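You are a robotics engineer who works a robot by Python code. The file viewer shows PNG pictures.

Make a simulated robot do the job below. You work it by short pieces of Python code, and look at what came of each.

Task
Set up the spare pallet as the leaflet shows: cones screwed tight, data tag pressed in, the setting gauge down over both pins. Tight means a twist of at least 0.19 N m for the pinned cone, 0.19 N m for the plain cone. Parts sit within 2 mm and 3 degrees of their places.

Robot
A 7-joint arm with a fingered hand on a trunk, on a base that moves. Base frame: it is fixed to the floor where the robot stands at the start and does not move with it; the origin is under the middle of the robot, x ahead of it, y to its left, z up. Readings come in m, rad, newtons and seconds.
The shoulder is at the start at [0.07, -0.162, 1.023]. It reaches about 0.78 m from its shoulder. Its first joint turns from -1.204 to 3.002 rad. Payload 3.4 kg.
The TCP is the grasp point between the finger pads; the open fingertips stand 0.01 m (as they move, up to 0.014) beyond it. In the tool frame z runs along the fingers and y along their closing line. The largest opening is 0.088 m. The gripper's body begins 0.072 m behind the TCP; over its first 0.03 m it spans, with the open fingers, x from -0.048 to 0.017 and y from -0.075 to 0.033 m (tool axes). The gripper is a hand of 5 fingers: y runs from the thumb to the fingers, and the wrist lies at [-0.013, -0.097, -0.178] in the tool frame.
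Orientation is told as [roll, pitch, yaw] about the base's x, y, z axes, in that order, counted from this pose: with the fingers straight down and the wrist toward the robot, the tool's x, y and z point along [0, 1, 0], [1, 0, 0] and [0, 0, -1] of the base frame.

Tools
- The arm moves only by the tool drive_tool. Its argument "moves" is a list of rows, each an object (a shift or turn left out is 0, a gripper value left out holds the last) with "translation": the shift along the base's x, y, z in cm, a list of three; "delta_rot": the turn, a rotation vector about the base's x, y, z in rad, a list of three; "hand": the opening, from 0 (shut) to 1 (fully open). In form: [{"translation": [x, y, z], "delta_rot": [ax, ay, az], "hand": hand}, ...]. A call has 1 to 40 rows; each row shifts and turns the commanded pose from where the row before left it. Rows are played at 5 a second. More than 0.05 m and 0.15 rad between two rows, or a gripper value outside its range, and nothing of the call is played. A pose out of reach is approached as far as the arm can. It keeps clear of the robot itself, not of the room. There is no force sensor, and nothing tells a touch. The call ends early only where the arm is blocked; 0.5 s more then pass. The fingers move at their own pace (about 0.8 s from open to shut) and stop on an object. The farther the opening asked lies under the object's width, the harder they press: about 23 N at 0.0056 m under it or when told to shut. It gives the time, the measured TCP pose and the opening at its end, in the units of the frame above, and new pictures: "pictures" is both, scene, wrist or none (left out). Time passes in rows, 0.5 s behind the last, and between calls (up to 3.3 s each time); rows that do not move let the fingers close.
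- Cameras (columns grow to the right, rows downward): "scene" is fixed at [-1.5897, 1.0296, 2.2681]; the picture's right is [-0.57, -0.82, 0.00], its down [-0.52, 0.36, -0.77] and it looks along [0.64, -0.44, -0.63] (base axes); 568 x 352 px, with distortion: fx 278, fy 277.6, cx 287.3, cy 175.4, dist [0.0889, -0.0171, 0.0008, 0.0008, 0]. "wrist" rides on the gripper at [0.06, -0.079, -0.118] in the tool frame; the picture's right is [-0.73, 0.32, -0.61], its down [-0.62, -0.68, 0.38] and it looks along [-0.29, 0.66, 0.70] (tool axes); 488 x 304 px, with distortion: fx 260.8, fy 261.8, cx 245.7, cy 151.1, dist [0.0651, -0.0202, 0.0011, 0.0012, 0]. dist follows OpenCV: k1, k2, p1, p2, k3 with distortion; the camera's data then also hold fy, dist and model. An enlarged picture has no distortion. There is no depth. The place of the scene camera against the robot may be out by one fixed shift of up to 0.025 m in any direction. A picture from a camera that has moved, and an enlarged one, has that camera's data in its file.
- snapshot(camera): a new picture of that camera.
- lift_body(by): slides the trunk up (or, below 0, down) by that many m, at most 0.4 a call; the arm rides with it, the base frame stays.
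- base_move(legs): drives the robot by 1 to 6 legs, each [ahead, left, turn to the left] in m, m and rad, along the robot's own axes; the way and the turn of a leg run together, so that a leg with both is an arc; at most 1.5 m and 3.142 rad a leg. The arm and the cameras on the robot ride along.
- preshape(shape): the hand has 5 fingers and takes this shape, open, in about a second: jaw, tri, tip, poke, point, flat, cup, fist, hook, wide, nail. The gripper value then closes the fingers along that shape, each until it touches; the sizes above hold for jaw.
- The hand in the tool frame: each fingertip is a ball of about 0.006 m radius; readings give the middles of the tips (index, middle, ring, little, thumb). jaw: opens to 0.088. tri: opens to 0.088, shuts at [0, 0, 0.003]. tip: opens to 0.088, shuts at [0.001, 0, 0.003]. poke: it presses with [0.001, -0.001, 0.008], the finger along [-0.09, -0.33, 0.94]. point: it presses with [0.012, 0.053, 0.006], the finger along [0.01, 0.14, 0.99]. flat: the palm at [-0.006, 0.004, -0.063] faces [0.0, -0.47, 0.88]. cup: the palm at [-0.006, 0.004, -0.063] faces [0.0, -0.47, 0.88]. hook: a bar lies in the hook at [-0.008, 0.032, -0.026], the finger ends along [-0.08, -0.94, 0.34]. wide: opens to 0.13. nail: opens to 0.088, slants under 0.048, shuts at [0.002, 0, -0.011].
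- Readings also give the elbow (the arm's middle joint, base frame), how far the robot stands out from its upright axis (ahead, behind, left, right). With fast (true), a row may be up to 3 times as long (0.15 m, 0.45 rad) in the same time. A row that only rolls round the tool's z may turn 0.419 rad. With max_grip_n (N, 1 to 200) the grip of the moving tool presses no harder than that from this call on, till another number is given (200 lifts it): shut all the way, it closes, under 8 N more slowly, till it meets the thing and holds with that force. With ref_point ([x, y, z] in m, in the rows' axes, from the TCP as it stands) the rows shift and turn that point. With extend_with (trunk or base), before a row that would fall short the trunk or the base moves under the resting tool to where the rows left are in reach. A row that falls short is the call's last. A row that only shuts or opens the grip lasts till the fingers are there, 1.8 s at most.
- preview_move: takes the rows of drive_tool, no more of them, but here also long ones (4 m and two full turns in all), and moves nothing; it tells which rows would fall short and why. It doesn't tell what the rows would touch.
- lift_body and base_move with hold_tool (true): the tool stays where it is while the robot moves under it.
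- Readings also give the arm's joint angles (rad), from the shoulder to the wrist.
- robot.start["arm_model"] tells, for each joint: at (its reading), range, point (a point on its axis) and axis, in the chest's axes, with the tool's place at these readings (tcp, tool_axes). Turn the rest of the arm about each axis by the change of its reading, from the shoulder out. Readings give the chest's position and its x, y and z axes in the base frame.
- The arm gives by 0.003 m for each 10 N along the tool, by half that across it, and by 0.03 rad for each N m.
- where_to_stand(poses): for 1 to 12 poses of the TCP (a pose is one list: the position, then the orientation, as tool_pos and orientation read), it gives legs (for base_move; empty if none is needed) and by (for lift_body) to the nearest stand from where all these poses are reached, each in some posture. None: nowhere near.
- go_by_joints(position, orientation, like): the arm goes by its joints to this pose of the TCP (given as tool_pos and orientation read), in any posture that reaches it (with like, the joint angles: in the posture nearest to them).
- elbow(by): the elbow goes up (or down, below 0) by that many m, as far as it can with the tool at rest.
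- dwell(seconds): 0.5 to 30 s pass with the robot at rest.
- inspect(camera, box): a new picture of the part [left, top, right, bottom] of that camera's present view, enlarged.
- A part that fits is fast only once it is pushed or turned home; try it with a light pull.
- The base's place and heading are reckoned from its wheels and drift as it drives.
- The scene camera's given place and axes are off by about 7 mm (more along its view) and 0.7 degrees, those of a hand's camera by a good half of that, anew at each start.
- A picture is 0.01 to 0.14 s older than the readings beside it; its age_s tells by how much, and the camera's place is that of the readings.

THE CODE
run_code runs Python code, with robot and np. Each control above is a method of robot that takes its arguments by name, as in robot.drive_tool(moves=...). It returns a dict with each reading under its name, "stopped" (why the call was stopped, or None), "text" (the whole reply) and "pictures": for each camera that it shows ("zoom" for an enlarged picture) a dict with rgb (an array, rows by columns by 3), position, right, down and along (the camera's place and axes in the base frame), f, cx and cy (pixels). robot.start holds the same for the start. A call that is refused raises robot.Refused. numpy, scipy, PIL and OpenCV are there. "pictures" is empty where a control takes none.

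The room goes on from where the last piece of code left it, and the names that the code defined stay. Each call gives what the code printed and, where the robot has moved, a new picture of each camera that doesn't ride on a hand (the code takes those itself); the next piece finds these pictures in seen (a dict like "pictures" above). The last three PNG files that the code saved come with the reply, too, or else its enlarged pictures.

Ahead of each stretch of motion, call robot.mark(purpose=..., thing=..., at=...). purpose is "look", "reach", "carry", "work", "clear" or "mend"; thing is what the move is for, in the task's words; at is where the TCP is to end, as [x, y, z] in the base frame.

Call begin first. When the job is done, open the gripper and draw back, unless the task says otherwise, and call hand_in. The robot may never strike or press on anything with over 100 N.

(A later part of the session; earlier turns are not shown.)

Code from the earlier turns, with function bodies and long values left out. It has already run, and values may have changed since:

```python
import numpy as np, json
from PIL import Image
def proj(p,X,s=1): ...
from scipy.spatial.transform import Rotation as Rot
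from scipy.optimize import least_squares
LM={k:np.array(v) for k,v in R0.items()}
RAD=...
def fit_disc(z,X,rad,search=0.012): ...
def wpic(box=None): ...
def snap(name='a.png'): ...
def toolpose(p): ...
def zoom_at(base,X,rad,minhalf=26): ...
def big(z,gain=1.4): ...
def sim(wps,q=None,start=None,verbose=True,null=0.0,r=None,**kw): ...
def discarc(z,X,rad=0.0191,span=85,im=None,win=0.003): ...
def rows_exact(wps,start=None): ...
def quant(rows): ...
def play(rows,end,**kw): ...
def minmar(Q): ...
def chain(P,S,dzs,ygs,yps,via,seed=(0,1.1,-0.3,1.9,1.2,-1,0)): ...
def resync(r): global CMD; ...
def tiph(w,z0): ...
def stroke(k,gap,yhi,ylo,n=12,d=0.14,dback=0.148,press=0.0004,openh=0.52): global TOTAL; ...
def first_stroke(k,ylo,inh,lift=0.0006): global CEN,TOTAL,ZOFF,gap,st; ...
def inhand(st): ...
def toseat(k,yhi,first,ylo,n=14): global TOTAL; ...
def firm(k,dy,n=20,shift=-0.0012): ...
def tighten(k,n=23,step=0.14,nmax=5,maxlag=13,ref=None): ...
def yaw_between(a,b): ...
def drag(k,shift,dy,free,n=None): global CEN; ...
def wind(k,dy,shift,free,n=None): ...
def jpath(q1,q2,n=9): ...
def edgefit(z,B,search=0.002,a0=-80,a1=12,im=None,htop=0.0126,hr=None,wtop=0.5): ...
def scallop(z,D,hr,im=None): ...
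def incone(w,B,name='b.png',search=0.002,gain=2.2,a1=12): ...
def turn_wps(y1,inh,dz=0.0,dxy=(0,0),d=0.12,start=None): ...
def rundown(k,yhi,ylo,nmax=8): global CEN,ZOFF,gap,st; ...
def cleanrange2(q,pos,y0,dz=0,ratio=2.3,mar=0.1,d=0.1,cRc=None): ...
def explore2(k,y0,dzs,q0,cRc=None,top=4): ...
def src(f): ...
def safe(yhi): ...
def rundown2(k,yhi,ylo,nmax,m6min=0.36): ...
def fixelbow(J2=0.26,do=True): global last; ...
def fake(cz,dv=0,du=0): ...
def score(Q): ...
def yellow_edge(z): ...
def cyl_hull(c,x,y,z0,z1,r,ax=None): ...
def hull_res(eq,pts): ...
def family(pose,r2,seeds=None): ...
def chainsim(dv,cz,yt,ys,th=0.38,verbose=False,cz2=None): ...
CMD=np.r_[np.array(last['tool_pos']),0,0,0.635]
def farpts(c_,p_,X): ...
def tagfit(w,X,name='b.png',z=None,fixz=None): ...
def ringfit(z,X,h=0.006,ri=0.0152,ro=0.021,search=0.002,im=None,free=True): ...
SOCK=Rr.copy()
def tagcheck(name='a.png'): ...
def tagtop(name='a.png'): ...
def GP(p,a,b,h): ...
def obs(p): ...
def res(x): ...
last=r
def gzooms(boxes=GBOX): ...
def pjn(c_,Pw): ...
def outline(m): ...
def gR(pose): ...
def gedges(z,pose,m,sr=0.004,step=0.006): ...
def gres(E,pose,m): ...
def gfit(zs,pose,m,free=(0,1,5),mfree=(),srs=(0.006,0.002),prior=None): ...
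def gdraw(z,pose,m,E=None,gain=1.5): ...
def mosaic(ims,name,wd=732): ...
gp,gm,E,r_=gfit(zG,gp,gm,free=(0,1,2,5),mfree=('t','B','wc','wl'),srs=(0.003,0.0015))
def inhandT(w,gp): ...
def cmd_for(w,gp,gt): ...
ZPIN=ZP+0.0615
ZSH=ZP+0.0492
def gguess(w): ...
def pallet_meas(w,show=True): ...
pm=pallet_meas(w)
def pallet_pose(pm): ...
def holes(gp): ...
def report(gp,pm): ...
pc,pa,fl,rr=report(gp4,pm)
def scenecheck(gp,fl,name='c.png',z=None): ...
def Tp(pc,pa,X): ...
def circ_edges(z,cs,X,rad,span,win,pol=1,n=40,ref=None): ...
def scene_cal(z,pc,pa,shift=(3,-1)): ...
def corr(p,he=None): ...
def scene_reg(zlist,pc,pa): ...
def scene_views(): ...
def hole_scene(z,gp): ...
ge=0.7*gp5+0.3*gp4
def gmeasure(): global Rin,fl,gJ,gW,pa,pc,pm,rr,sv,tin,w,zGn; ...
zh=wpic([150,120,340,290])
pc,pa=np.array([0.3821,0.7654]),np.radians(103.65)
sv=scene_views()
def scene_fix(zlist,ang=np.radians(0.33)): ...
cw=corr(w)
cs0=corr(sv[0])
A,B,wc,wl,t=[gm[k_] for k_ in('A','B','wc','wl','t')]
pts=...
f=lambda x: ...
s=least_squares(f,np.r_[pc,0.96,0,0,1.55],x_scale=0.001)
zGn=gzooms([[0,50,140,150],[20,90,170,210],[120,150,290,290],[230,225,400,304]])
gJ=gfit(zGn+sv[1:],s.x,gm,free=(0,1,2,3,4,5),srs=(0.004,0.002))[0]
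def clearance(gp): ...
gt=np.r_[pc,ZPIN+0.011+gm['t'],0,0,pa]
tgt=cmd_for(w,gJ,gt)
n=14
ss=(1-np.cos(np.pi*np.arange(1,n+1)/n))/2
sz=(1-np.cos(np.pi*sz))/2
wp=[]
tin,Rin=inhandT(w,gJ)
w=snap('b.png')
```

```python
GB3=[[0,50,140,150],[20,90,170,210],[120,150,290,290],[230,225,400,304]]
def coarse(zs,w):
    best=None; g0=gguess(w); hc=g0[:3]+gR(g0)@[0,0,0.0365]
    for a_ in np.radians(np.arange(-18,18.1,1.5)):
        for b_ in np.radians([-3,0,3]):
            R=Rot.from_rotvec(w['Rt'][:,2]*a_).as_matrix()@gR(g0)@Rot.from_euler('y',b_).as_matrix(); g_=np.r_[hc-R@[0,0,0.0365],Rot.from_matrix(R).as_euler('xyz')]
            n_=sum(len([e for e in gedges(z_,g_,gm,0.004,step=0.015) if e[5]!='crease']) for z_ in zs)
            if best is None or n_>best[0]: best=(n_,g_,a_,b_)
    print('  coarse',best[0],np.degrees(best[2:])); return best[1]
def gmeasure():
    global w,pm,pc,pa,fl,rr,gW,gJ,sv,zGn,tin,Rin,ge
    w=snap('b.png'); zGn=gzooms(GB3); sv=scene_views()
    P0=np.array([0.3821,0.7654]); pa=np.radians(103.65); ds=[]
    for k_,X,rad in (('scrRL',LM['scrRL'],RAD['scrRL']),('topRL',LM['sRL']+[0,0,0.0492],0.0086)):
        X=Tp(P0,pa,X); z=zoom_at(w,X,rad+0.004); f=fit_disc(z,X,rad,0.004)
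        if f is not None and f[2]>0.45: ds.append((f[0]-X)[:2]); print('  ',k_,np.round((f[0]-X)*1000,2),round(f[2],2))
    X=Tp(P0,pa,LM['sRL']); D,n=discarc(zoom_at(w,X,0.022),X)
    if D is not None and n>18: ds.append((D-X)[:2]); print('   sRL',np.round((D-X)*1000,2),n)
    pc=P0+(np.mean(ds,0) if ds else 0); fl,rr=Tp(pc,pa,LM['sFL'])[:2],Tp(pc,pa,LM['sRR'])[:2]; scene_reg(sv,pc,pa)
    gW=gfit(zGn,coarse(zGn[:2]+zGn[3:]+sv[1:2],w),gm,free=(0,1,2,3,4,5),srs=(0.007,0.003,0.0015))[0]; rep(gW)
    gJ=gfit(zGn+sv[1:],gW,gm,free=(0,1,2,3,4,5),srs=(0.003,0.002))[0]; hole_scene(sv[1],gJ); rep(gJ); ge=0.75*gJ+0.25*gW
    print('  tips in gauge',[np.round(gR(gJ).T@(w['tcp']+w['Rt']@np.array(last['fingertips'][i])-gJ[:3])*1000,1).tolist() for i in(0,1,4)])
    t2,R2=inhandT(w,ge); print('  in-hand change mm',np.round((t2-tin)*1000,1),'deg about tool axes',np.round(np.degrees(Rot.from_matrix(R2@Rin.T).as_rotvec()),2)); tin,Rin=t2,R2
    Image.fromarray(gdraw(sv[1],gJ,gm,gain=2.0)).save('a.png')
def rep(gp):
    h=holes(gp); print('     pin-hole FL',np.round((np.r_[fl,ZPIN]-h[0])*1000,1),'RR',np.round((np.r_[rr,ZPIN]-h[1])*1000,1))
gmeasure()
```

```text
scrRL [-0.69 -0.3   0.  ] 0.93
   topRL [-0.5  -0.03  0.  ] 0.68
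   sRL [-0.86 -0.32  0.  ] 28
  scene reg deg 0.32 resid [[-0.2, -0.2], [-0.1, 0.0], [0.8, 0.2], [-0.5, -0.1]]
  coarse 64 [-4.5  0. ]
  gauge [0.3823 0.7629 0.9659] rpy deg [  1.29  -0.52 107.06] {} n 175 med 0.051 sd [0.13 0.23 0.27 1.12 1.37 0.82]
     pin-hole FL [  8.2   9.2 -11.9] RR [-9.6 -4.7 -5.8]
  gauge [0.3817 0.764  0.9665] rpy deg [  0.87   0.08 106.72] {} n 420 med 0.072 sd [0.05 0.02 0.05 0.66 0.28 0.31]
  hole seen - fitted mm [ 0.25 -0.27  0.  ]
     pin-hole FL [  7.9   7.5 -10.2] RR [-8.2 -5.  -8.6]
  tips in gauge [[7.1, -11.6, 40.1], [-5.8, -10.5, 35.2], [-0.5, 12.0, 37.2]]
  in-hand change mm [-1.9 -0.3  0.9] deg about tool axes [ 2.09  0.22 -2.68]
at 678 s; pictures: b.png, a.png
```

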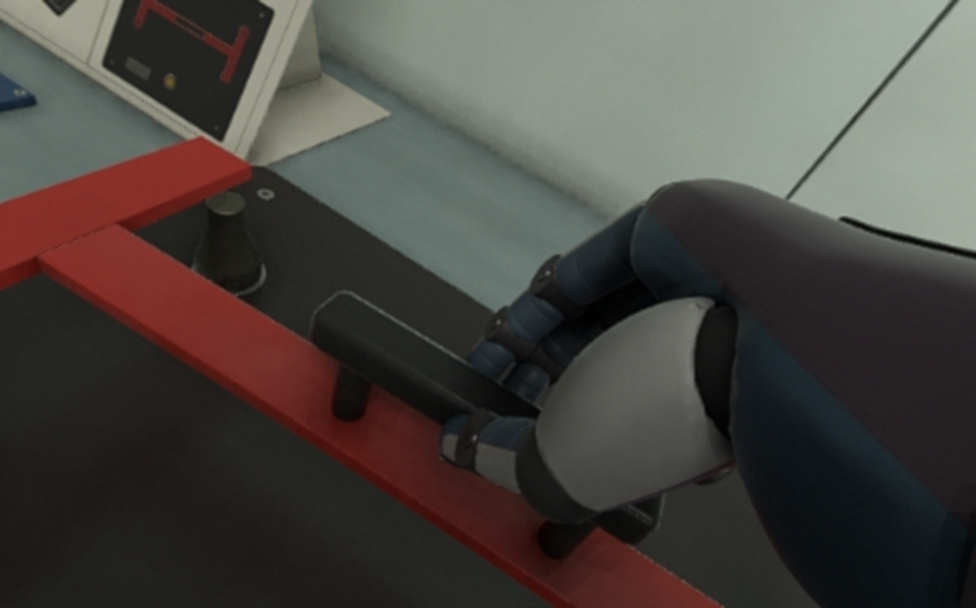

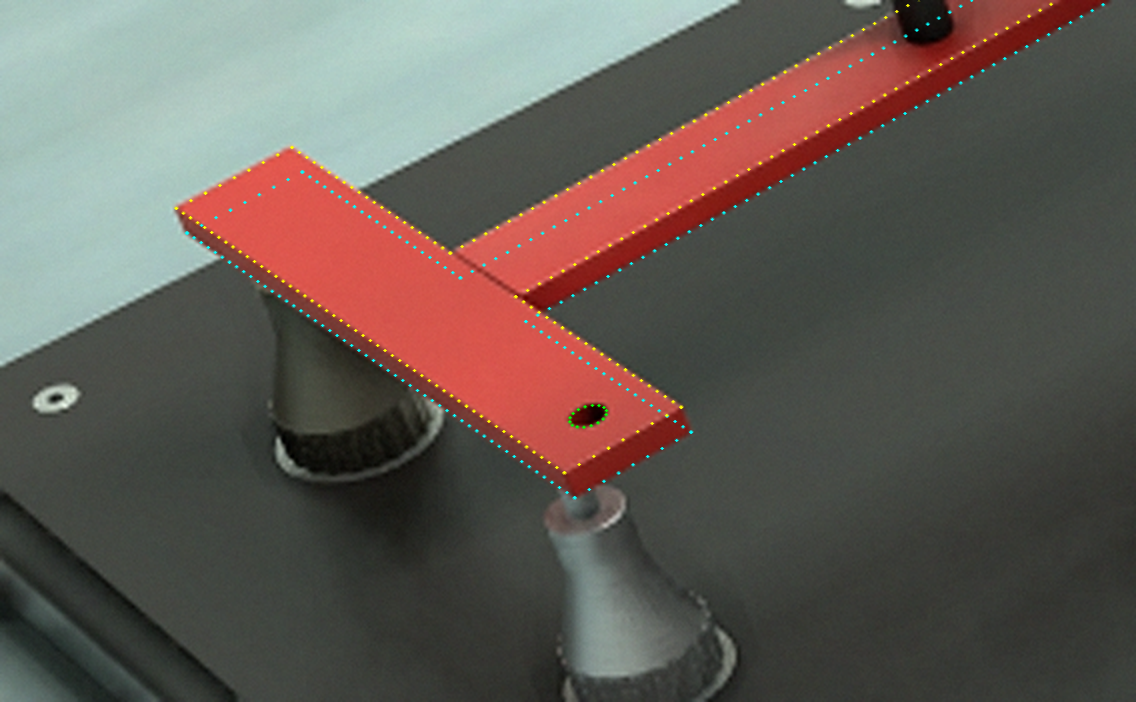

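```python
r=robot.dwell(seconds=0.5); last=r; print(r['time_s'],r['fingertips'])
gmeasure()
```

```text
678.6 [[0.0041, 0.0114, 0.0039], [-0.0075, 0.0087, 0.0034], [-0.0218, -0.0038, -0.0547], [-0.0308, -0.004, -0.0589], [0.002, -0.0118, 0.002]]
   scrRL [-0.67 -0.38  0.  ] 0.96
   topRL [-0.48 -0.08  0.  ] 0.83
   sRL [-0.84 -0.38  0.  ] 28
  scene reg deg 0.32 resid [[-0.2, -0.2], [-0.1, 0.0], [0.8, 0.3], [-0.5, -0.1]]
  coarse 79 [0. 0.]
  gauge [0.3826 0.7634 0.9655] rpy deg [  0.88  -1.24 107.93] {} n 174 med 0.056 sd [0.12 0.24 0.25 1.27 1.35 0.84]
     pin-hole FL [ 10.1  10.4 -13.2] RR [-12.1  -7.2  -3.7]
  gauge [0.3817 0.7643 0.9665] rpy deg [  0.66  -0.59 107.45] {} n 420 med 0.148 sd [0.06 0.03 0.06 0.72 0.35 0.38]
  hole seen - fitted mm [ 0.32 -0.15 -0.  ]
     pin-hole FL [  9.8   8.6 -12. ] RR [-10.   -7.   -6.9]
  tips in gauge [[5.4, -11.2, 39.6], [-5.7, -10.5, 35.2], [-0.4, 11.4, 37.4]]
  in-hand change mm [0.1 0.2 0.1] deg about tool axes [-0.06  0.71 -0.77]
at 679 s; pictures: scene, b.png, a.png
```

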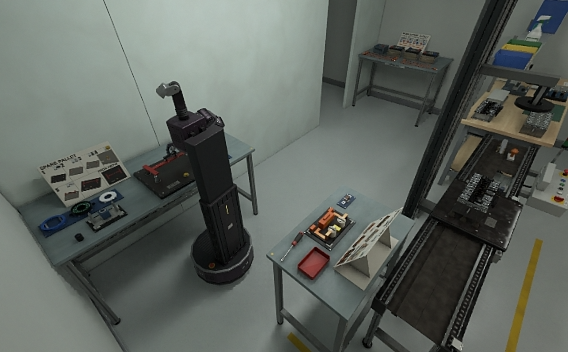

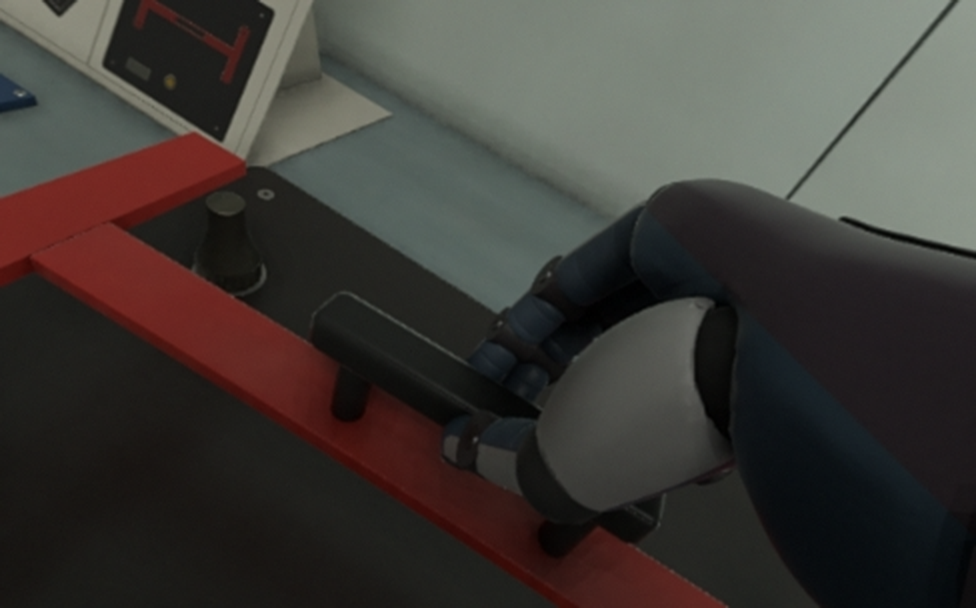

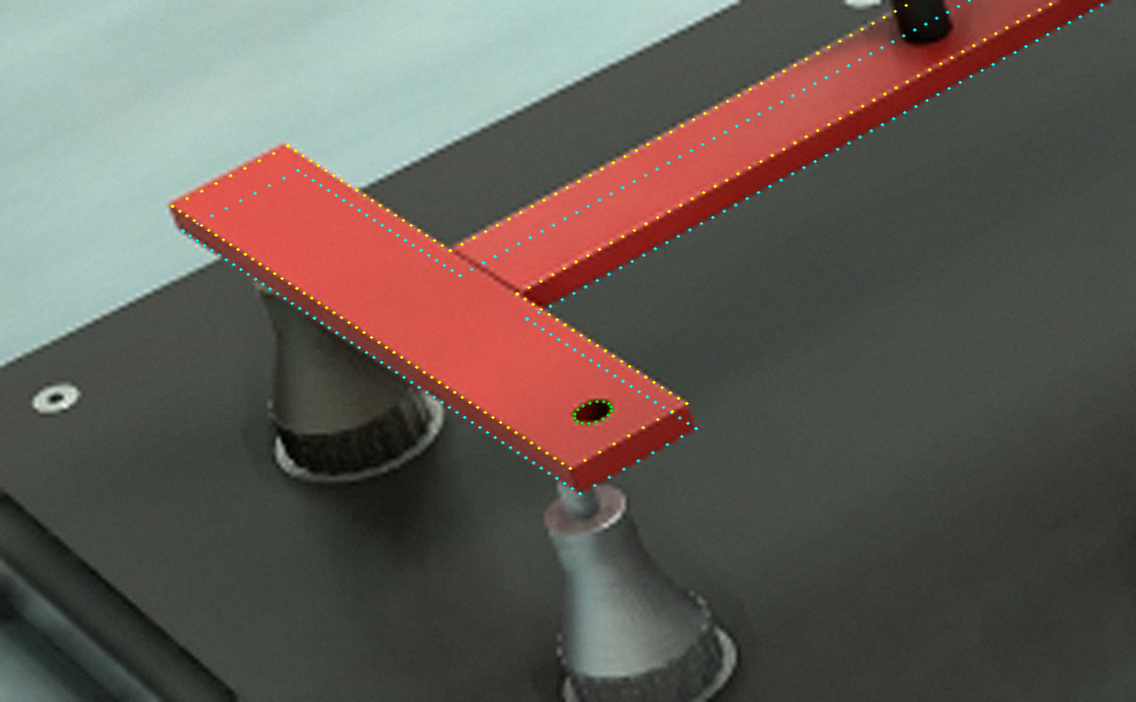

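```python
HIST=[(678.6,ge.copy())]
def steer(lead_yaw,lead_pitch,clear,n=4):
    gt=np.r_[pc,ZPIN+clear+gm['t'],0,np.radians(lead_pitch),pa+np.radians(lead_yaw)]
    gt[:3]+=np.array([0,0,0.0365])-gR(gt)@[0,0,0.0365]
    tgt=cmd_for(w,ge,gt); print(np.round(tgt-CMD,4))
    ss=(1-np.cos(np.pi*np.arange(1,n+1)/n))/2
    r=play(rows_exact([CMD+(tgt-CMD)*a_ for a_ in ss]),tgt); print(last['fingertips']); gmeasure(); HIST.append((r['time_s'],ge.copy()))
steer(-1.3,1.0,0.0058)
```

```text
[-0.0012  0.0014 -0.0034 -0.0323 -0.0081 -0.0867]
t 680.1 pos [0.3812, 0.7637, 1.002] ori [0.374, -0.136, 0.36] err mm/mrad [-1.8 -2.4 -0.4 -0.8  1.6  2.3] gap 0.0073 q [0.569, 0.787, -1.267, 2.094, 0.038, -0.99, 1.571] chest z 1.3796
[[0.0066, 0.008, 0.0029], [-0.0078, 0.0136, 0.0047], [-0.0218, -0.0038, -0.0547], [-0.0308, -0.004, -0.0589], [-0.0079, -0.0107, 0.0023]]
   scrRL [-1.21 -1.43  0.  ] 0.88
   topRL [-1.   -1.18  0.  ] 0.88
   sRL [-1.03 -1.28  0.  ] 59
  scene reg deg 0.32 resid [[-0.2, -0.2], [-0.1, -0.0], [0.7, 0.3], [-0.5, -0.1]]
  coarse 8 [-18.   3.]
  gauge [-1.8377  4.8495  0.4231] rpy deg [ -6.37   8.73 117.77] {} n 0 med nan sd [0. 0. 0. 0. 0. 0.]
     pin-hole FL [ 2249.6 -4051.3   567.5] RR [ 2185.5 -4118.3   500.2]
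  gauge [-1.8377  4.8495  0.4231] rpy deg [ -6.37   8.73 117.77] {} n 0 med nan sd [0. 0. 0. 0. 0. 0.]
Traceback (most recent call last):
  File "code184", line 9, in <module>
    steer(-1.3,1.0,0.0058)
    ~~~~~^^^^^^^^^^^^^^^^^
  File "code184", line 8, in steer
    r=play(rows_exact([CMD+(tgt-CMD)*a_ for a_ in ss]),tgt); print(last['fingertips']); gmeasure(); HIST.append((r['time_s'],ge.copy()))
                                                                                        ~~~~~~~~^^
  File "code182", line 22, in gmeasure
    gJ=gfit(zGn+sv[1:],gW,gm,free=(0,1,2,3,4,5),srs=(0.003,0.002))[0]; hole_scene(sv[1],gJ); rep(gJ); ge=0.75*gJ+0.25*gW
                                                                       ~~~~~~~~~~^^^^^^^^^^
  File "code177", line 23, in hole_scene
    yy,xx=np.mgrid[:a.shape[0],:a.shape[1]]; m=np.hypot(xx-uv[0],yy-uv[1])<0.0075/2.3*cs['f']; red=cv2.GaussianBlur(a[...,0],(0,0),0.7); hi=np.percentile(red[m],80); lo=red[m].min()
                                                                                                                                            ~~~~~~~~~~~~~^^^^^^^^^^^
IndexError: index -1 is out of bounds for axis 0 with size 0
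at 680 s; pictures: scene, b.png
```

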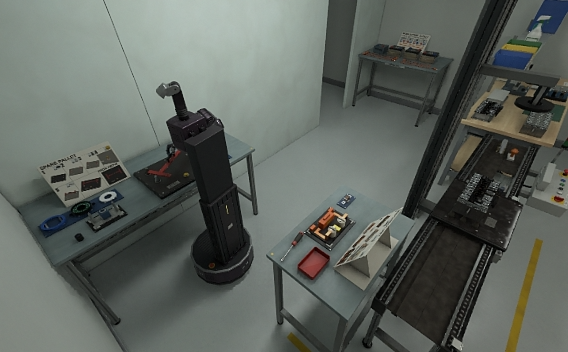

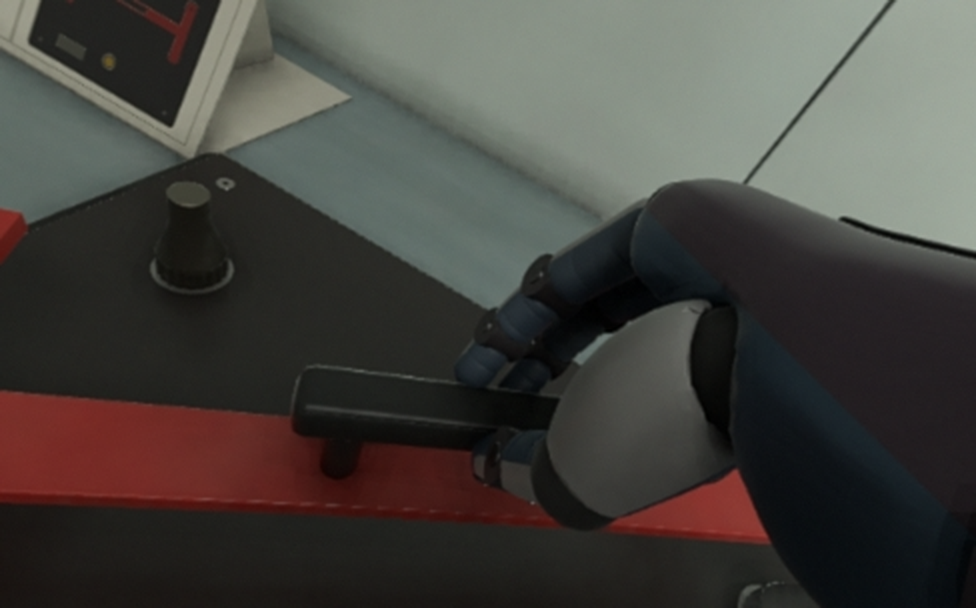

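```python
zsw=robot.inspect(camera='scene',box=[132,145,202,190])['pictures']['zoom']; sv=scene_views(); pc=np.array([0.3810,0.7641]); scene_reg(sv+[zsw],pc,pa)
Image.fromarray(big(zsw,2.0)).save('a.png'); Image.fromarray(big(sv[2],2.0)).save('b.png')
zh=wpic([130,140,320,290]); Image.fromarray(big(zh,2.2)).save('c.png')
```

```text
scene reg deg 0.33 resid [[-0.2, -0.2], [-0.1, -0.0], [0.7, 0.3], [-0.5, -0.1]]
at 680 s; pictures: a.png, b.png, c.png
```

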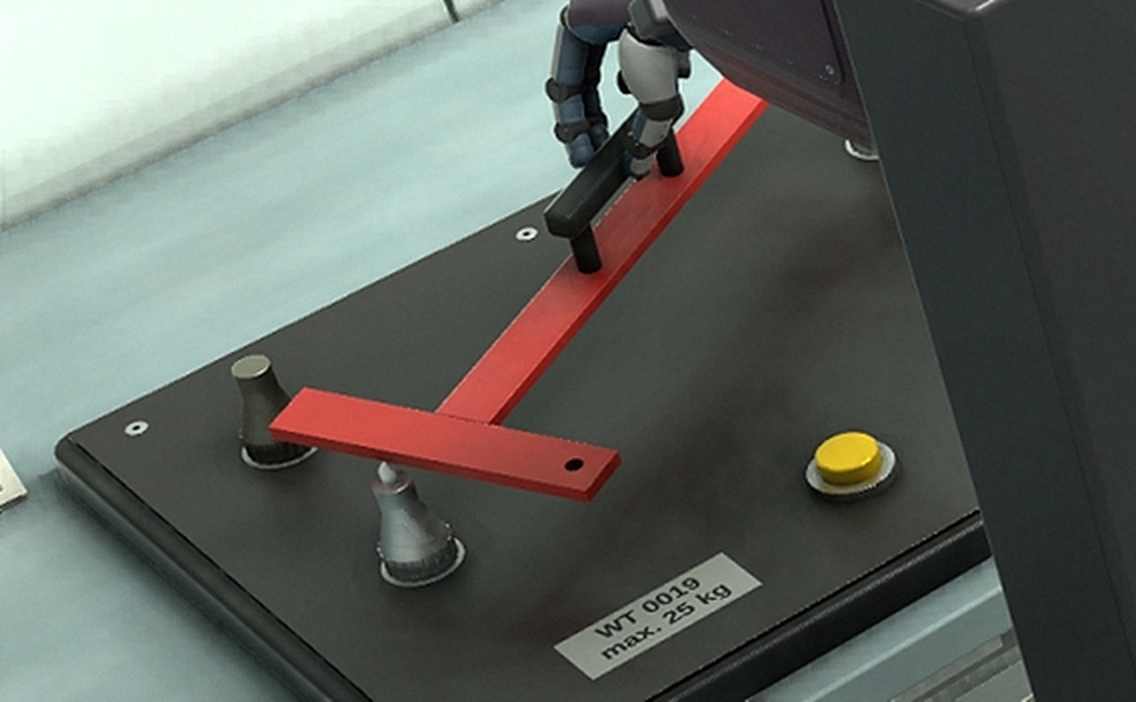

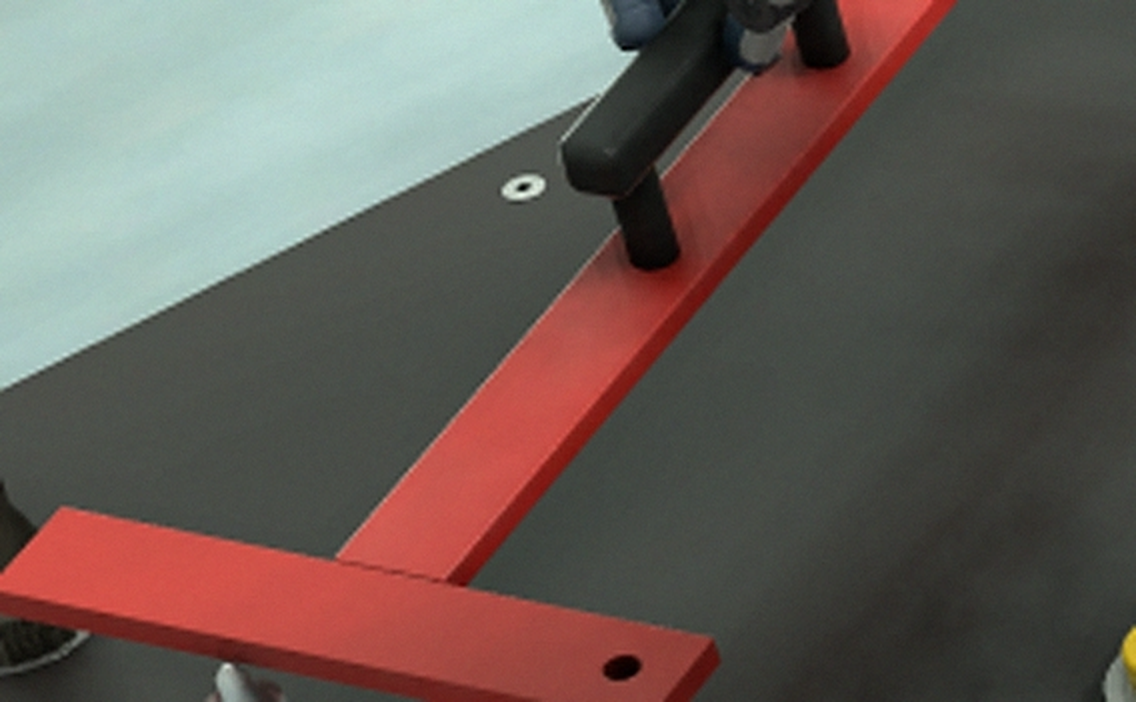

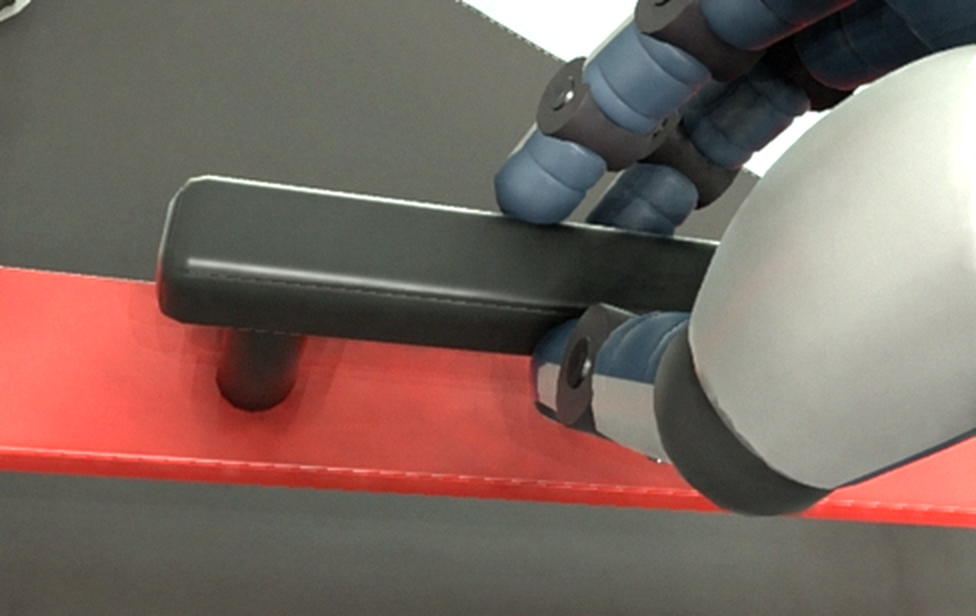

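```python
cs0=corr(zsw); ch=corr(zh)
pts=[(cs0,(268,429),(A+wc,-B,0)),(cs0,(303,388),(A-wc,-B,0)),(cs0,(619,451),(A-wc,B,0)),(cs0,(586,490),(A+wc,B,0)),(cs0,(574,464),(A,gm['hb'],0)),(corr(sv[2]),(654,256),(0.0406,0,0)),(corr(sv[2]),(826,55),(-0.0406,0,0)),(ch,(256,385),(0.0406,0,0)),(corr(w),(22,213),(A-wc,-B,0))]
f=lambda x:np.concatenate([(proj(c_,x[:3]+gR(x)@np.array(g_),2)-uv)/c_['f']*np.linalg.norm(x[:3]-c_['position'])*500 for c_,uv,g_ in pts])
s=least_squares(f,np.r_[pc,0.96,0,0,2.3],x_scale=0.001); print(s.x[:3],np.degrees(s.x[3:]),np.abs(s.fun).max())
zGn=gzooms([[0,80,100,160],[0,170,150,280],[130,170,290,290],[270,215,420,304]])
gJ=gfit(zGn+sv[1:]+[zsw],s.x,gm,free=(0,1,2,3,4,5),srs=(0.004,0.002))[0]; clearance(gJ)
print(last['fingertips'],toolpose(w),CMD)
mosaic([gdraw(z_,gJ,gm,gain=2.0) for z_ in [zsw,sv[2],zh,zGn[3]]],'a.png')
```

```text
[0.3859 0.7606 0.9602] [ -3.8555   1.8572 132.3873] 0.9824578079969245
  gauge [0.388  0.7596 0.9591] rpy deg [ -3.58   2.42 131.84] {} n 323 med 0.055 sd [0.1  0.09 0.07 0.85 0.8  0.59]
    sFL top in gauge frame mm [192.8 -19.9  -2.5] below plate by -4.8
    sRL top in gauge frame mm [ 129.3 -137.9  -24.9] below plate by 17.6
    sRR top in gauge frame mm [-175.9   25.4  -15.3] below plate by 7.9
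    sFR top in gauge frame mm [-111.7  144.8  -17.4] below plate by 10.1
    corner 1 1 [0.2127 0.8336 0.9394]
    corner 1 -1 [0.3342 0.9429 0.9497]
    corner -1 1 [0.443  0.5763 0.954 ]
    corner -1 -1 [0.5645 0.6857 0.9643]
    tip 0 [  9.6 -11.   43.6]
    tip 1 [ -4.4 -12.   36.8]
    tip 4 [ 3.6 11.  37.4]
[[0.0066, 0.008, 0.0029], [-0.0078, 0.0136, 0.0047], [-0.0218, -0.0038, -0.0547], [-0.0308, -0.004, -0.0589], [-0.0079, -0.0107, 0.0023]] [ 0.3816  0.7641  1.0021  0.3739 -0.1357  0.3583] [ 0.383   0.7661  1.0024  0.3748 -0.1376  0.3577]
at 680 s; pictures: a.png
```

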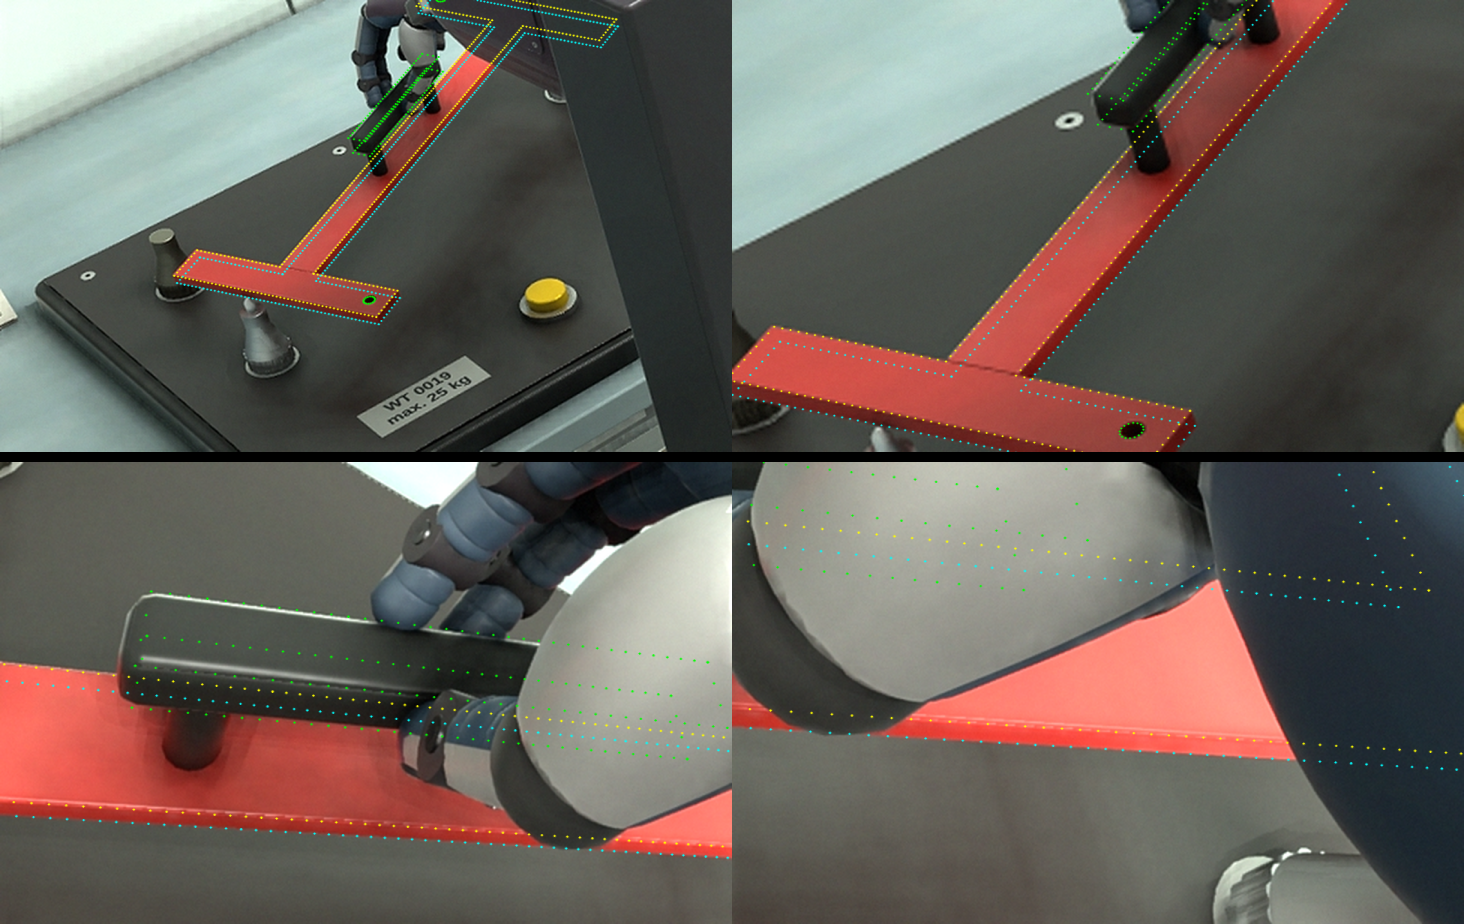

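```python
OBS=[(Tp(pc,pa,LM[k_])[:2],0.017) for k_ in('sFL','sRL','sRR','sFR')]+[(SOCK[:2],0.021)]
def gclear(x,y,ang):
    c_,s_=np.cos(ang),np.sin(ang); best=9
    for P_,r_ in OBS:
        dx,dy=P_[0]-x,P_[1]-y; a=np.abs(dx*c_+dy*s_); b=np.abs(-dx*s_+dy*c_)
        d1=np.hypot(np.maximum(a-A,0),np.maximum(b-wl,0)); d2=np.hypot(np.maximum(np.abs(a-A)-wc,0),np.maximum(b-B,0))
        best=np.minimum(best,np.minimum(d1,d2)-r_)
    return best
xs,ys_=np.meshgrid(np.arange(0.26,0.50,0.004),np.arange(0.62,0.92,0.004))
for lo,hi in [(0,0),(-5,5),(-10,5),(-20,3)]:
    cl=np.min([gclear(xs,ys_,gJ[5]+np.radians(d_)) for d_ in np.arange(lo,hi+0.1,1.0)],0); dist=np.hypot(xs-gJ[0],ys_-gJ[1])
    for sgn in (1,-1):
        al=((xs-gJ[0])*np.cos(gJ[5])+(ys_-gJ[1])*np.sin(gJ[5]))*sgn>0
        for dm in (0.09,0.12):
            m_=np.where((dist<dm)&al,cl,-1); i=np.unravel_index(m_.argmax(),m_.shape); print((lo,hi),sgn,dm,round(xs[i],3),round(ys_[i],3),'clear mm',round(m_[i]*1000,1))
print([ (k_,np.round(Tp(pc,pa,LM[k_])[:2],3)) for k_ in LM if k_.startswith('scr')])
```

```text
(0, 0) 1 0.09 0.312 0.804 clear mm 16.2
(0, 0) 1 0.12 0.392 0.876 clear mm 27.8
(0, 0) -1 0.09 0.464 0.716 clear mm 21.2
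(0, 0) -1 0.12 0.496 0.708 clear mm 35.5
(-5, 5) 1 0.09 0.312 0.804 clear mm 6.6
(-5, 5) 1 0.12 0.284 0.816 clear mm 21.8
(-5, 5) -1 0.09 0.468 0.72 clear mm 14.7
(-5, 5) -1 0.12 0.496 0.708 clear mm 33.7
(-10, 5) 1 0.09 0.4 0.848 clear mm 2.7
(-10, 5) 1 0.12 0.392 0.876 clear mm 19.2
(-10, 5) -1 0.09 0.468 0.724 clear mm 10.9
(-10, 5) -1 0.12 0.496 0.712 clear mm 29.3
(-20, 3) 1 0.09 0.396 0.848 clear mm 6.9
(-20, 3) 1 0.12 0.384 0.876 clear mm 16.5
(-20, 3) -1 0.09 0.356 0.676 clear mm 2.8
(-20, 3) -1 0.12 0.496 0.724 clear mm 18.8
[('scrRR', array([0.561, 0.597])), ('scrFR', array([0.221, 0.514])), ('scrFL', array([0.121, 0.922])), ('scrRL', array([0.462, 1.005])), ('scrRM', array([0.512, 0.796]))]
at 680 s; pictures: none, as the robot has not moved
```

```python
robot.mark(purpose='mend',thing='setting gauge',at=[0.476,0.719,0.939])
tin,Rin=inhandT(w,gJ)
d=np.r_[0.48-gJ[0],0.715-gJ[1],0.003,0,0,0]; n=7; ss=(1-np.cos(np.pi*np.arange(1,n+1)/n))/2
wp=[CMD+d*a_ for a_ in ss]; Q=sim(wp+[wp[-1]-[0,0,0.067,0,0,0]],smooth=False)
r=play(rows_exact(wp),wp[-1]); print(last['fingertips'])
w=snap('b.png'); zsw=robot.inspect(camera='scene',box=[132,140,212,190])['pictures']['zoom']; Image.fromarray(big(zsw,2.0)).save('a.png')
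```

```text
rows 5 end [ 0.61  0.8  -1.26  1.64  0.15 -0.54  1.47] margin [1.72 1.18 1.29 0.42 2.57 0.42 1.43] maxstep [0.07 0.06 0.02 0.13 0.1  0.13 0.06] min|J6| 0.54 err 0.0 elbow [0.289  0.3912 1.1914]
t 682.0 pos [0.4738, 0.7204, 1.006] ori [0.375, -0.136, 0.358] err mm/mrad [-1.2 -1.2  0.6  0.2  1.6  0.3] gap 0.0081 q [0.73, 0.909, -1.278, 1.859, 0.304, -0.682, 1.433] chest z 1.3797
[[0.0085, 0.0083, 0.0033], [-0.0057, 0.0118, 0.0038], [-0.0218, -0.0038, -0.0547], [-0.0308, -0.004, -0.0589], [-0.0041, -0.0118, 0.0025]]
at 682 s; pictures: scene, b.png, a.png
```

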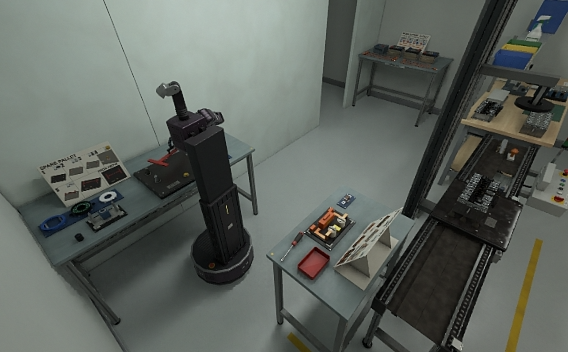

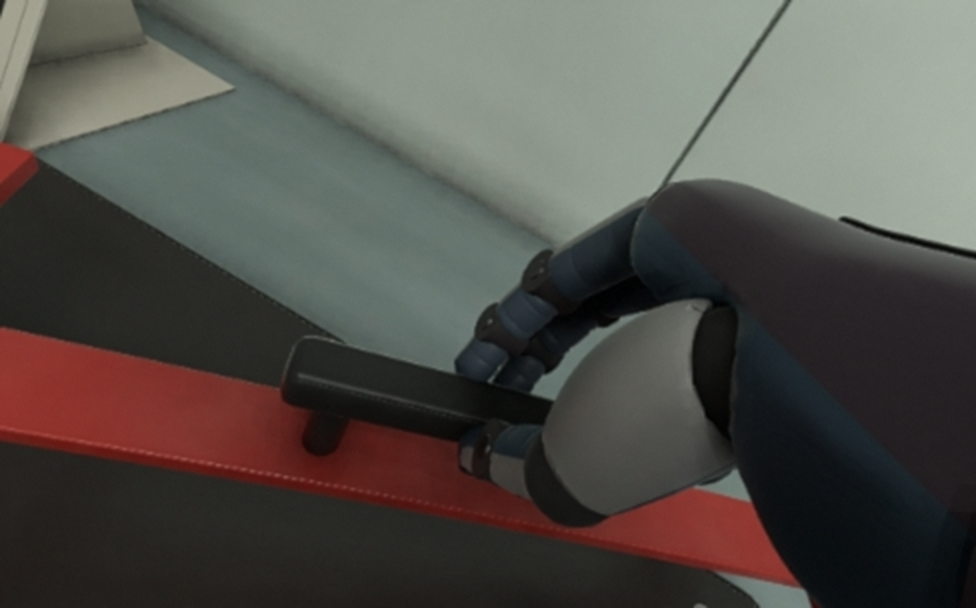

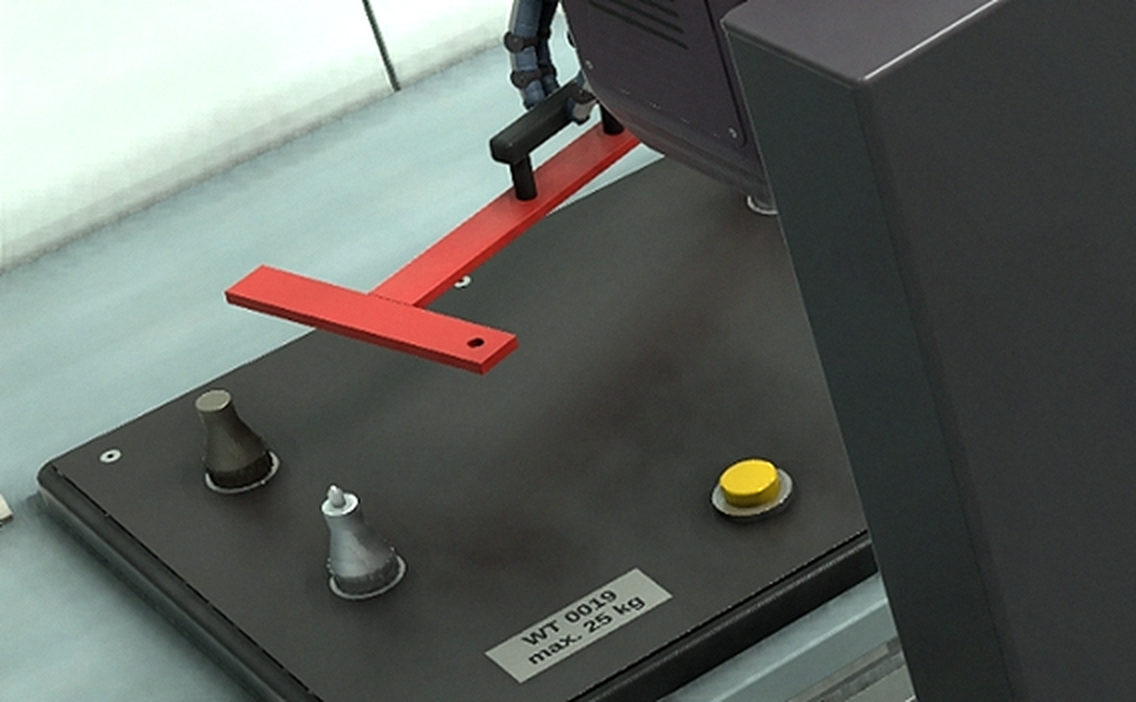

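```python
sv=scene_views(); pc=np.array([0.3812,0.7645]); scene_reg(sv+[zsw],pc,pa); cs0=corr(zsw); cw=corr(w)
pts=[(cs0,(225,293),(A+wc,-B,0)),(cs0,(263,265),(A-wc,-B,0)),(cs0,(517,335),(A-wc,B,0)),(cs0,(483,363),(A+wc,B,0)),(cs0,(475,342),(A,gm['hb'],0)),(cs0,(526,194),(0.0406,0,0)),(cs0,(614,129),(-0.0406,0,0)),(cw,(320,443),(0.0406,0,0)),(cw,(33,153),(A-wc,-B,0))]
f=lambda x:np.concatenate([(proj(c_,x[:3]+gR(x)@np.array(g_),2)-uv)/c_['f']*np.linalg.norm(x[:3]-c_['position'])*500 for c_,uv,g_ in pts])
s=least_squares(f,np.r_[0.48,0.715,0.96,0,0,2.1],x_scale=0.001); print(s.x[:3],np.degrees(s.x[3:]),np.abs(s.fun).max())
zGn=gzooms([[0,50,100,130],[0,140,150,250],[130,160,290,280],[270,215,420,304]])
gJ=gfit(zGn+[zsw],s.x,gm,free=(0,1,2,3,4,5),srs=(0.004,0.002))[0]; clearance(gJ)
print([(d_,round(float(gclear(gJ[0],gJ[1],gJ[5]+np.radians(d_)))*1000)) for d_ in range(-20,21,4)])
```

```text
scene reg deg 0.32 resid [[-0.2, -0.2], [-0.0, 0.0], [0.8, 0.3], [-0.6, -0.1]]
[0.4722 0.7224 0.9679] [ -2.8641  -4.4403 126.5096] 2.6819310788940087
  gauge [0.4063 0.8097 0.975 ] rpy deg [ -6.07  -4.25 127.88] {} n 87 med 0.017 sd [131.13 163.26  23.2    8.75  13.81   5.87]
    sFL top in gauge frame mm [163.   41.9 -33.2] below plate by 25.9
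    sRL top in gauge frame mm [106.6 -79.9 -54.3] below plate by 47.0
    sRR top in gauge frame mm [-207.1   57.7   -3.8] below plate by -3.5
    sFR top in gauge frame mm [-152.8  181.9   -7.1] below plate by -0.2
    corner 1 1 [0.2361 0.8971 0.9719]
    corner 1 -1 [0.3655 0.9961 0.9892]
    corner -1 1 [0.4477 0.625  0.9463]
    corner -1 -1 [0.5771 0.7241 0.9636]
    tip 0 [-103.6  -12.8   39.3]
    tip 1 [-117.6  -12.5   35.2]
    tip 4 [-109.8    9.8   35.6]
[(-20, 2), (-16, -7), (-12, -13), (-8, -17), (-4, -17), (0, -17), (4, -17), (8, -17), (12, -17), (16, -17), (20, -17)]
at 682 s; pictures: 883_zoom.png, 884_zoom.png, 885_zoom.png
```

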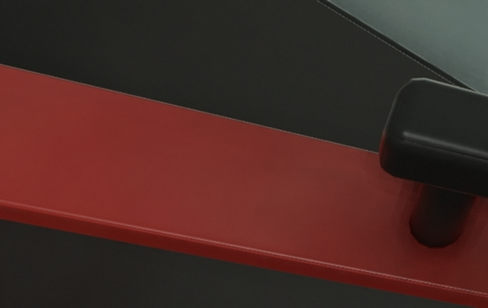

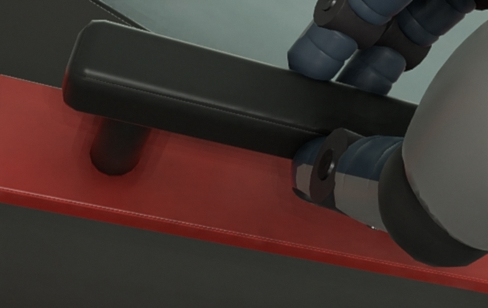

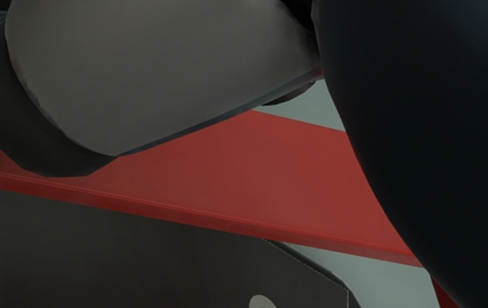

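```python
zsa=robot.inspect(camera='scene',box=[146,155,174,173])['pictures']['zoom']; zsb=robot.inspect(camera='scene',box=[156,144,184,162])['pictures']['zoom']; scene_reg(sv+[zsw,zsa,zsb],pc,pa)
p0=s.x.copy(); pri=lambda p,mm:(p[:3]-p0[:3])*100
gJ=gfit(zGn+[zsa,zsb],p0,gm,free=(0,1,2,3,4,5),srs=(0.008,0.004,0.002),prior=pri)[0]; clearance(gJ)
print([(d_,round(float(gclear(gJ[0],gJ[1],gJ[5]+np.radians(d_)))*1000)) for d_ in range(-20,21,4)])
mosaic([gdraw(z_,gJ,gm,gain=2.0) for z_ in [zsa,zsb,zGn[0],zGn[3]]],'a.png')
```

```text
scene reg deg 0.32 resid [[-0.2, -0.2], [-0.0, 0.0], [0.8, 0.3], [-0.6, -0.1]]
  gauge [0.4703 0.7276 0.9669] rpy deg [ -5.57  -6.21 128.78] {} n 302 med 0.119 sd [0.12 0.15 0.1  0.83 1.05 0.62]
    sFL top in gauge frame mm [266.5  38.3 -42.8] below plate by 35.5
    sRL top in gauge frame mm [207.9 -83.  -60.6] below plate by 53.3
    sRR top in gauge frame mm [-102.1   59.    -0.4] below plate by -6.9
    sFR top in gauge frame mm [-46.6 182.4  -6.9] below plate by -0.4
    corner 1 1 [0.2986 0.8122 0.9705]
    corner 1 -1 [0.4268 0.913  0.9863]
    corner -1 1 [0.5138 0.5443 0.9331]
    corner -1 -1 [0.642  0.6451 0.9489]
    tip 0 [  2.  -12.4  39.7]
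    tip 1 [-12.2 -12.   36.1]
    tip 4 [-4.  10.3 36. ]
[(-20, -10), (-16, -2), (-12, 6), (-8, 14), (-4, 13), (0, 8), (4, 10), (8, 19), (12, 31), (16, 44), (20, 39)]
at 682 s; pictures: a.png
```

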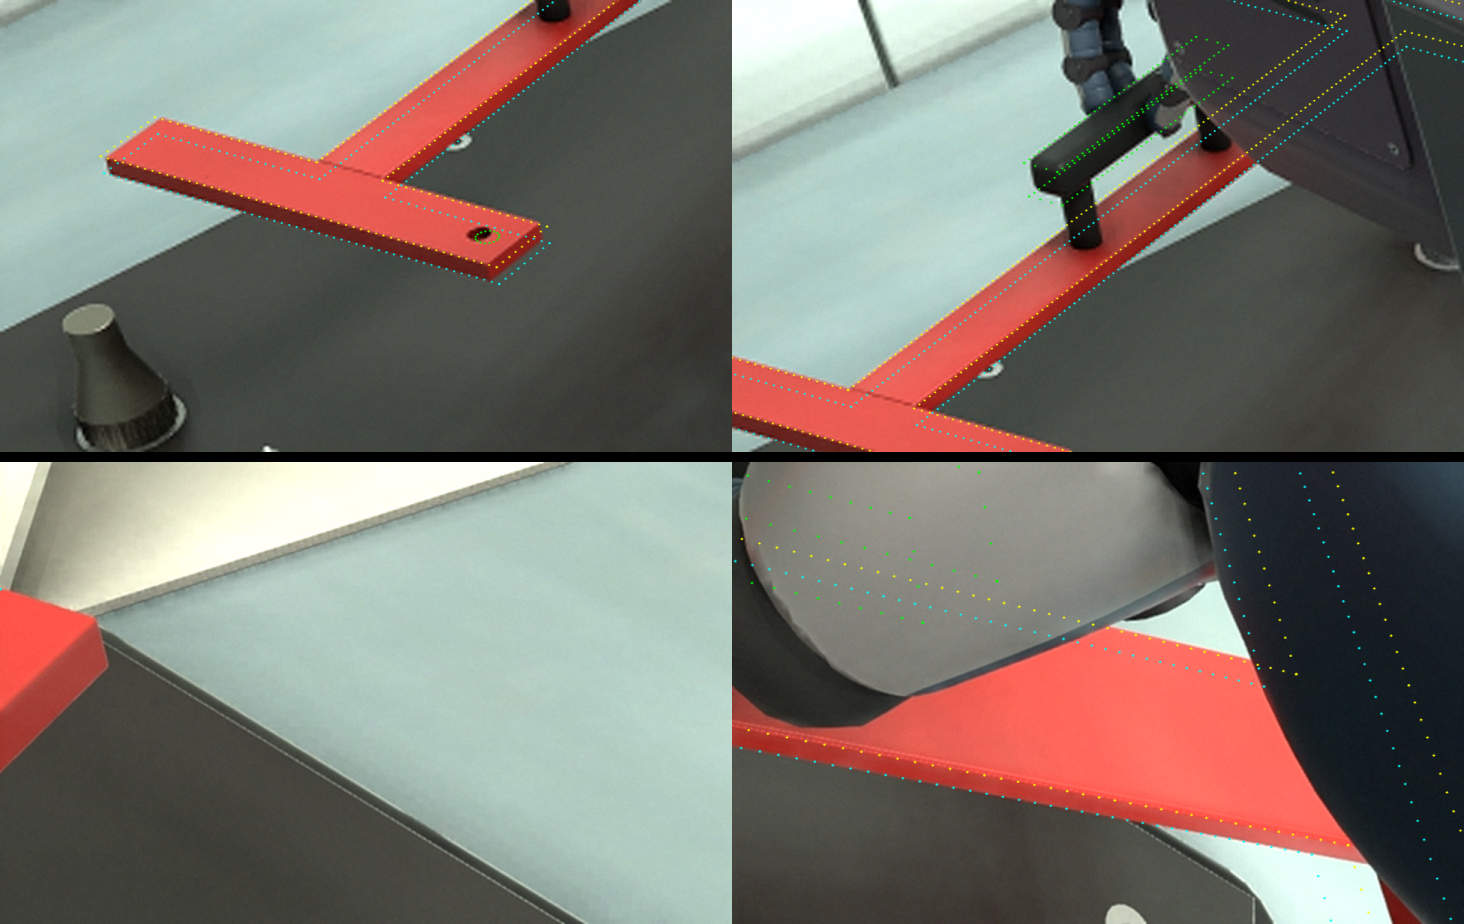

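```python
zR=wpic([370,255,450,304])
for da in (-0.012,-0.008,-0.004):
    p1=gJ.copy(); p1[:3]+=gR(gJ)@[da,0,0]; p0=p1.copy()
    gW=gfit(zGn+[zR],p1,gm,free=(0,1,2,3,4,5),srs=(0.006,0.004,0.002),prior=pri)[0]
p0=s.x.copy(); gS=gfit([zsa,zsb],p0,gm,free=(0,1,2,3,4,5),srs=(0.008,0.004,0.002),prior=lambda p,mm:(p[:3]-gW[:3])*100)[0]
clearance(gW)
print([(d_,round(float(gclear(gW[0],gW[1],gW[5]+np.radians(d_)))*1000)) for d_ in range(-20,21,4)])
print([z_.get('age_s') for z_ in zGn+[zsa,zsb,w]])
mosaic([gdraw(z_,gW,gm,gain=2.0) for z_ in [zsa,zsb,zGn[0],zGn[3]]],'a.png')
```

```text
gauge [0.4756 0.7232 0.9632] rpy deg [ -6.14  -3.82 127.69] {} n 103 med 0.027 sd [0.26 0.33 0.28 5.5  2.42 1.24]
  gauge [0.4756 0.7232 0.9631] rpy deg [ -6.15  -3.8  127.68] {} n 106 med 0.03 sd [0.25 0.32 0.28 5.38 2.39 1.23]
  gauge [0.4739 0.7254 0.9633] rpy deg [ -6.16  -3.8  127.67] {} n 97 med 0.019 sd [1.3  1.68 0.32 5.63 2.49 1.28]
  gauge [0.4698 0.7227 0.9689] rpy deg [ -3.32  -4.67 126.35] {} n 217 med 0.065 sd [2.05 0.18 1.37 1.17 1.13 1.32]
    sFL top in gauge frame mm [271.7  43.8 -27.1] below plate by 19.8
    sRL top in gauge frame mm [215.8 -78.  -48.9] below plate by 41.6
    sRR top in gauge frame mm [-98.7  58.6  -0.7] below plate by -6.6
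    sFR top in gauge frame mm [-44.8 182.9  -3.3] below plate by -4.0
    corner 1 1 [0.304  0.8134 0.9587]
    corner 1 -1 [0.4336 0.912  0.9763]
    corner -1 1 [0.5148 0.5405 0.9359]
    corner -1 -1 [0.6444 0.6391 0.9534]
    tip 0 [  4.7 -11.7  43.1]
    tip 1 [ -9.4 -11.5  38.9]
    tip 4 [-1.6 10.9 39.4]
[(-20, -9), (-16, -2), (-12, 6), (-8, 14), (-4, 18), (0, 13), (4, 11), (8, 17), (12, 28), (16, 40), (20, 43)]
[0.017, 0.017, 0.017, 0.017, 0.072, 0.072, 0.017]
at 682 s; pictures: a.png
```

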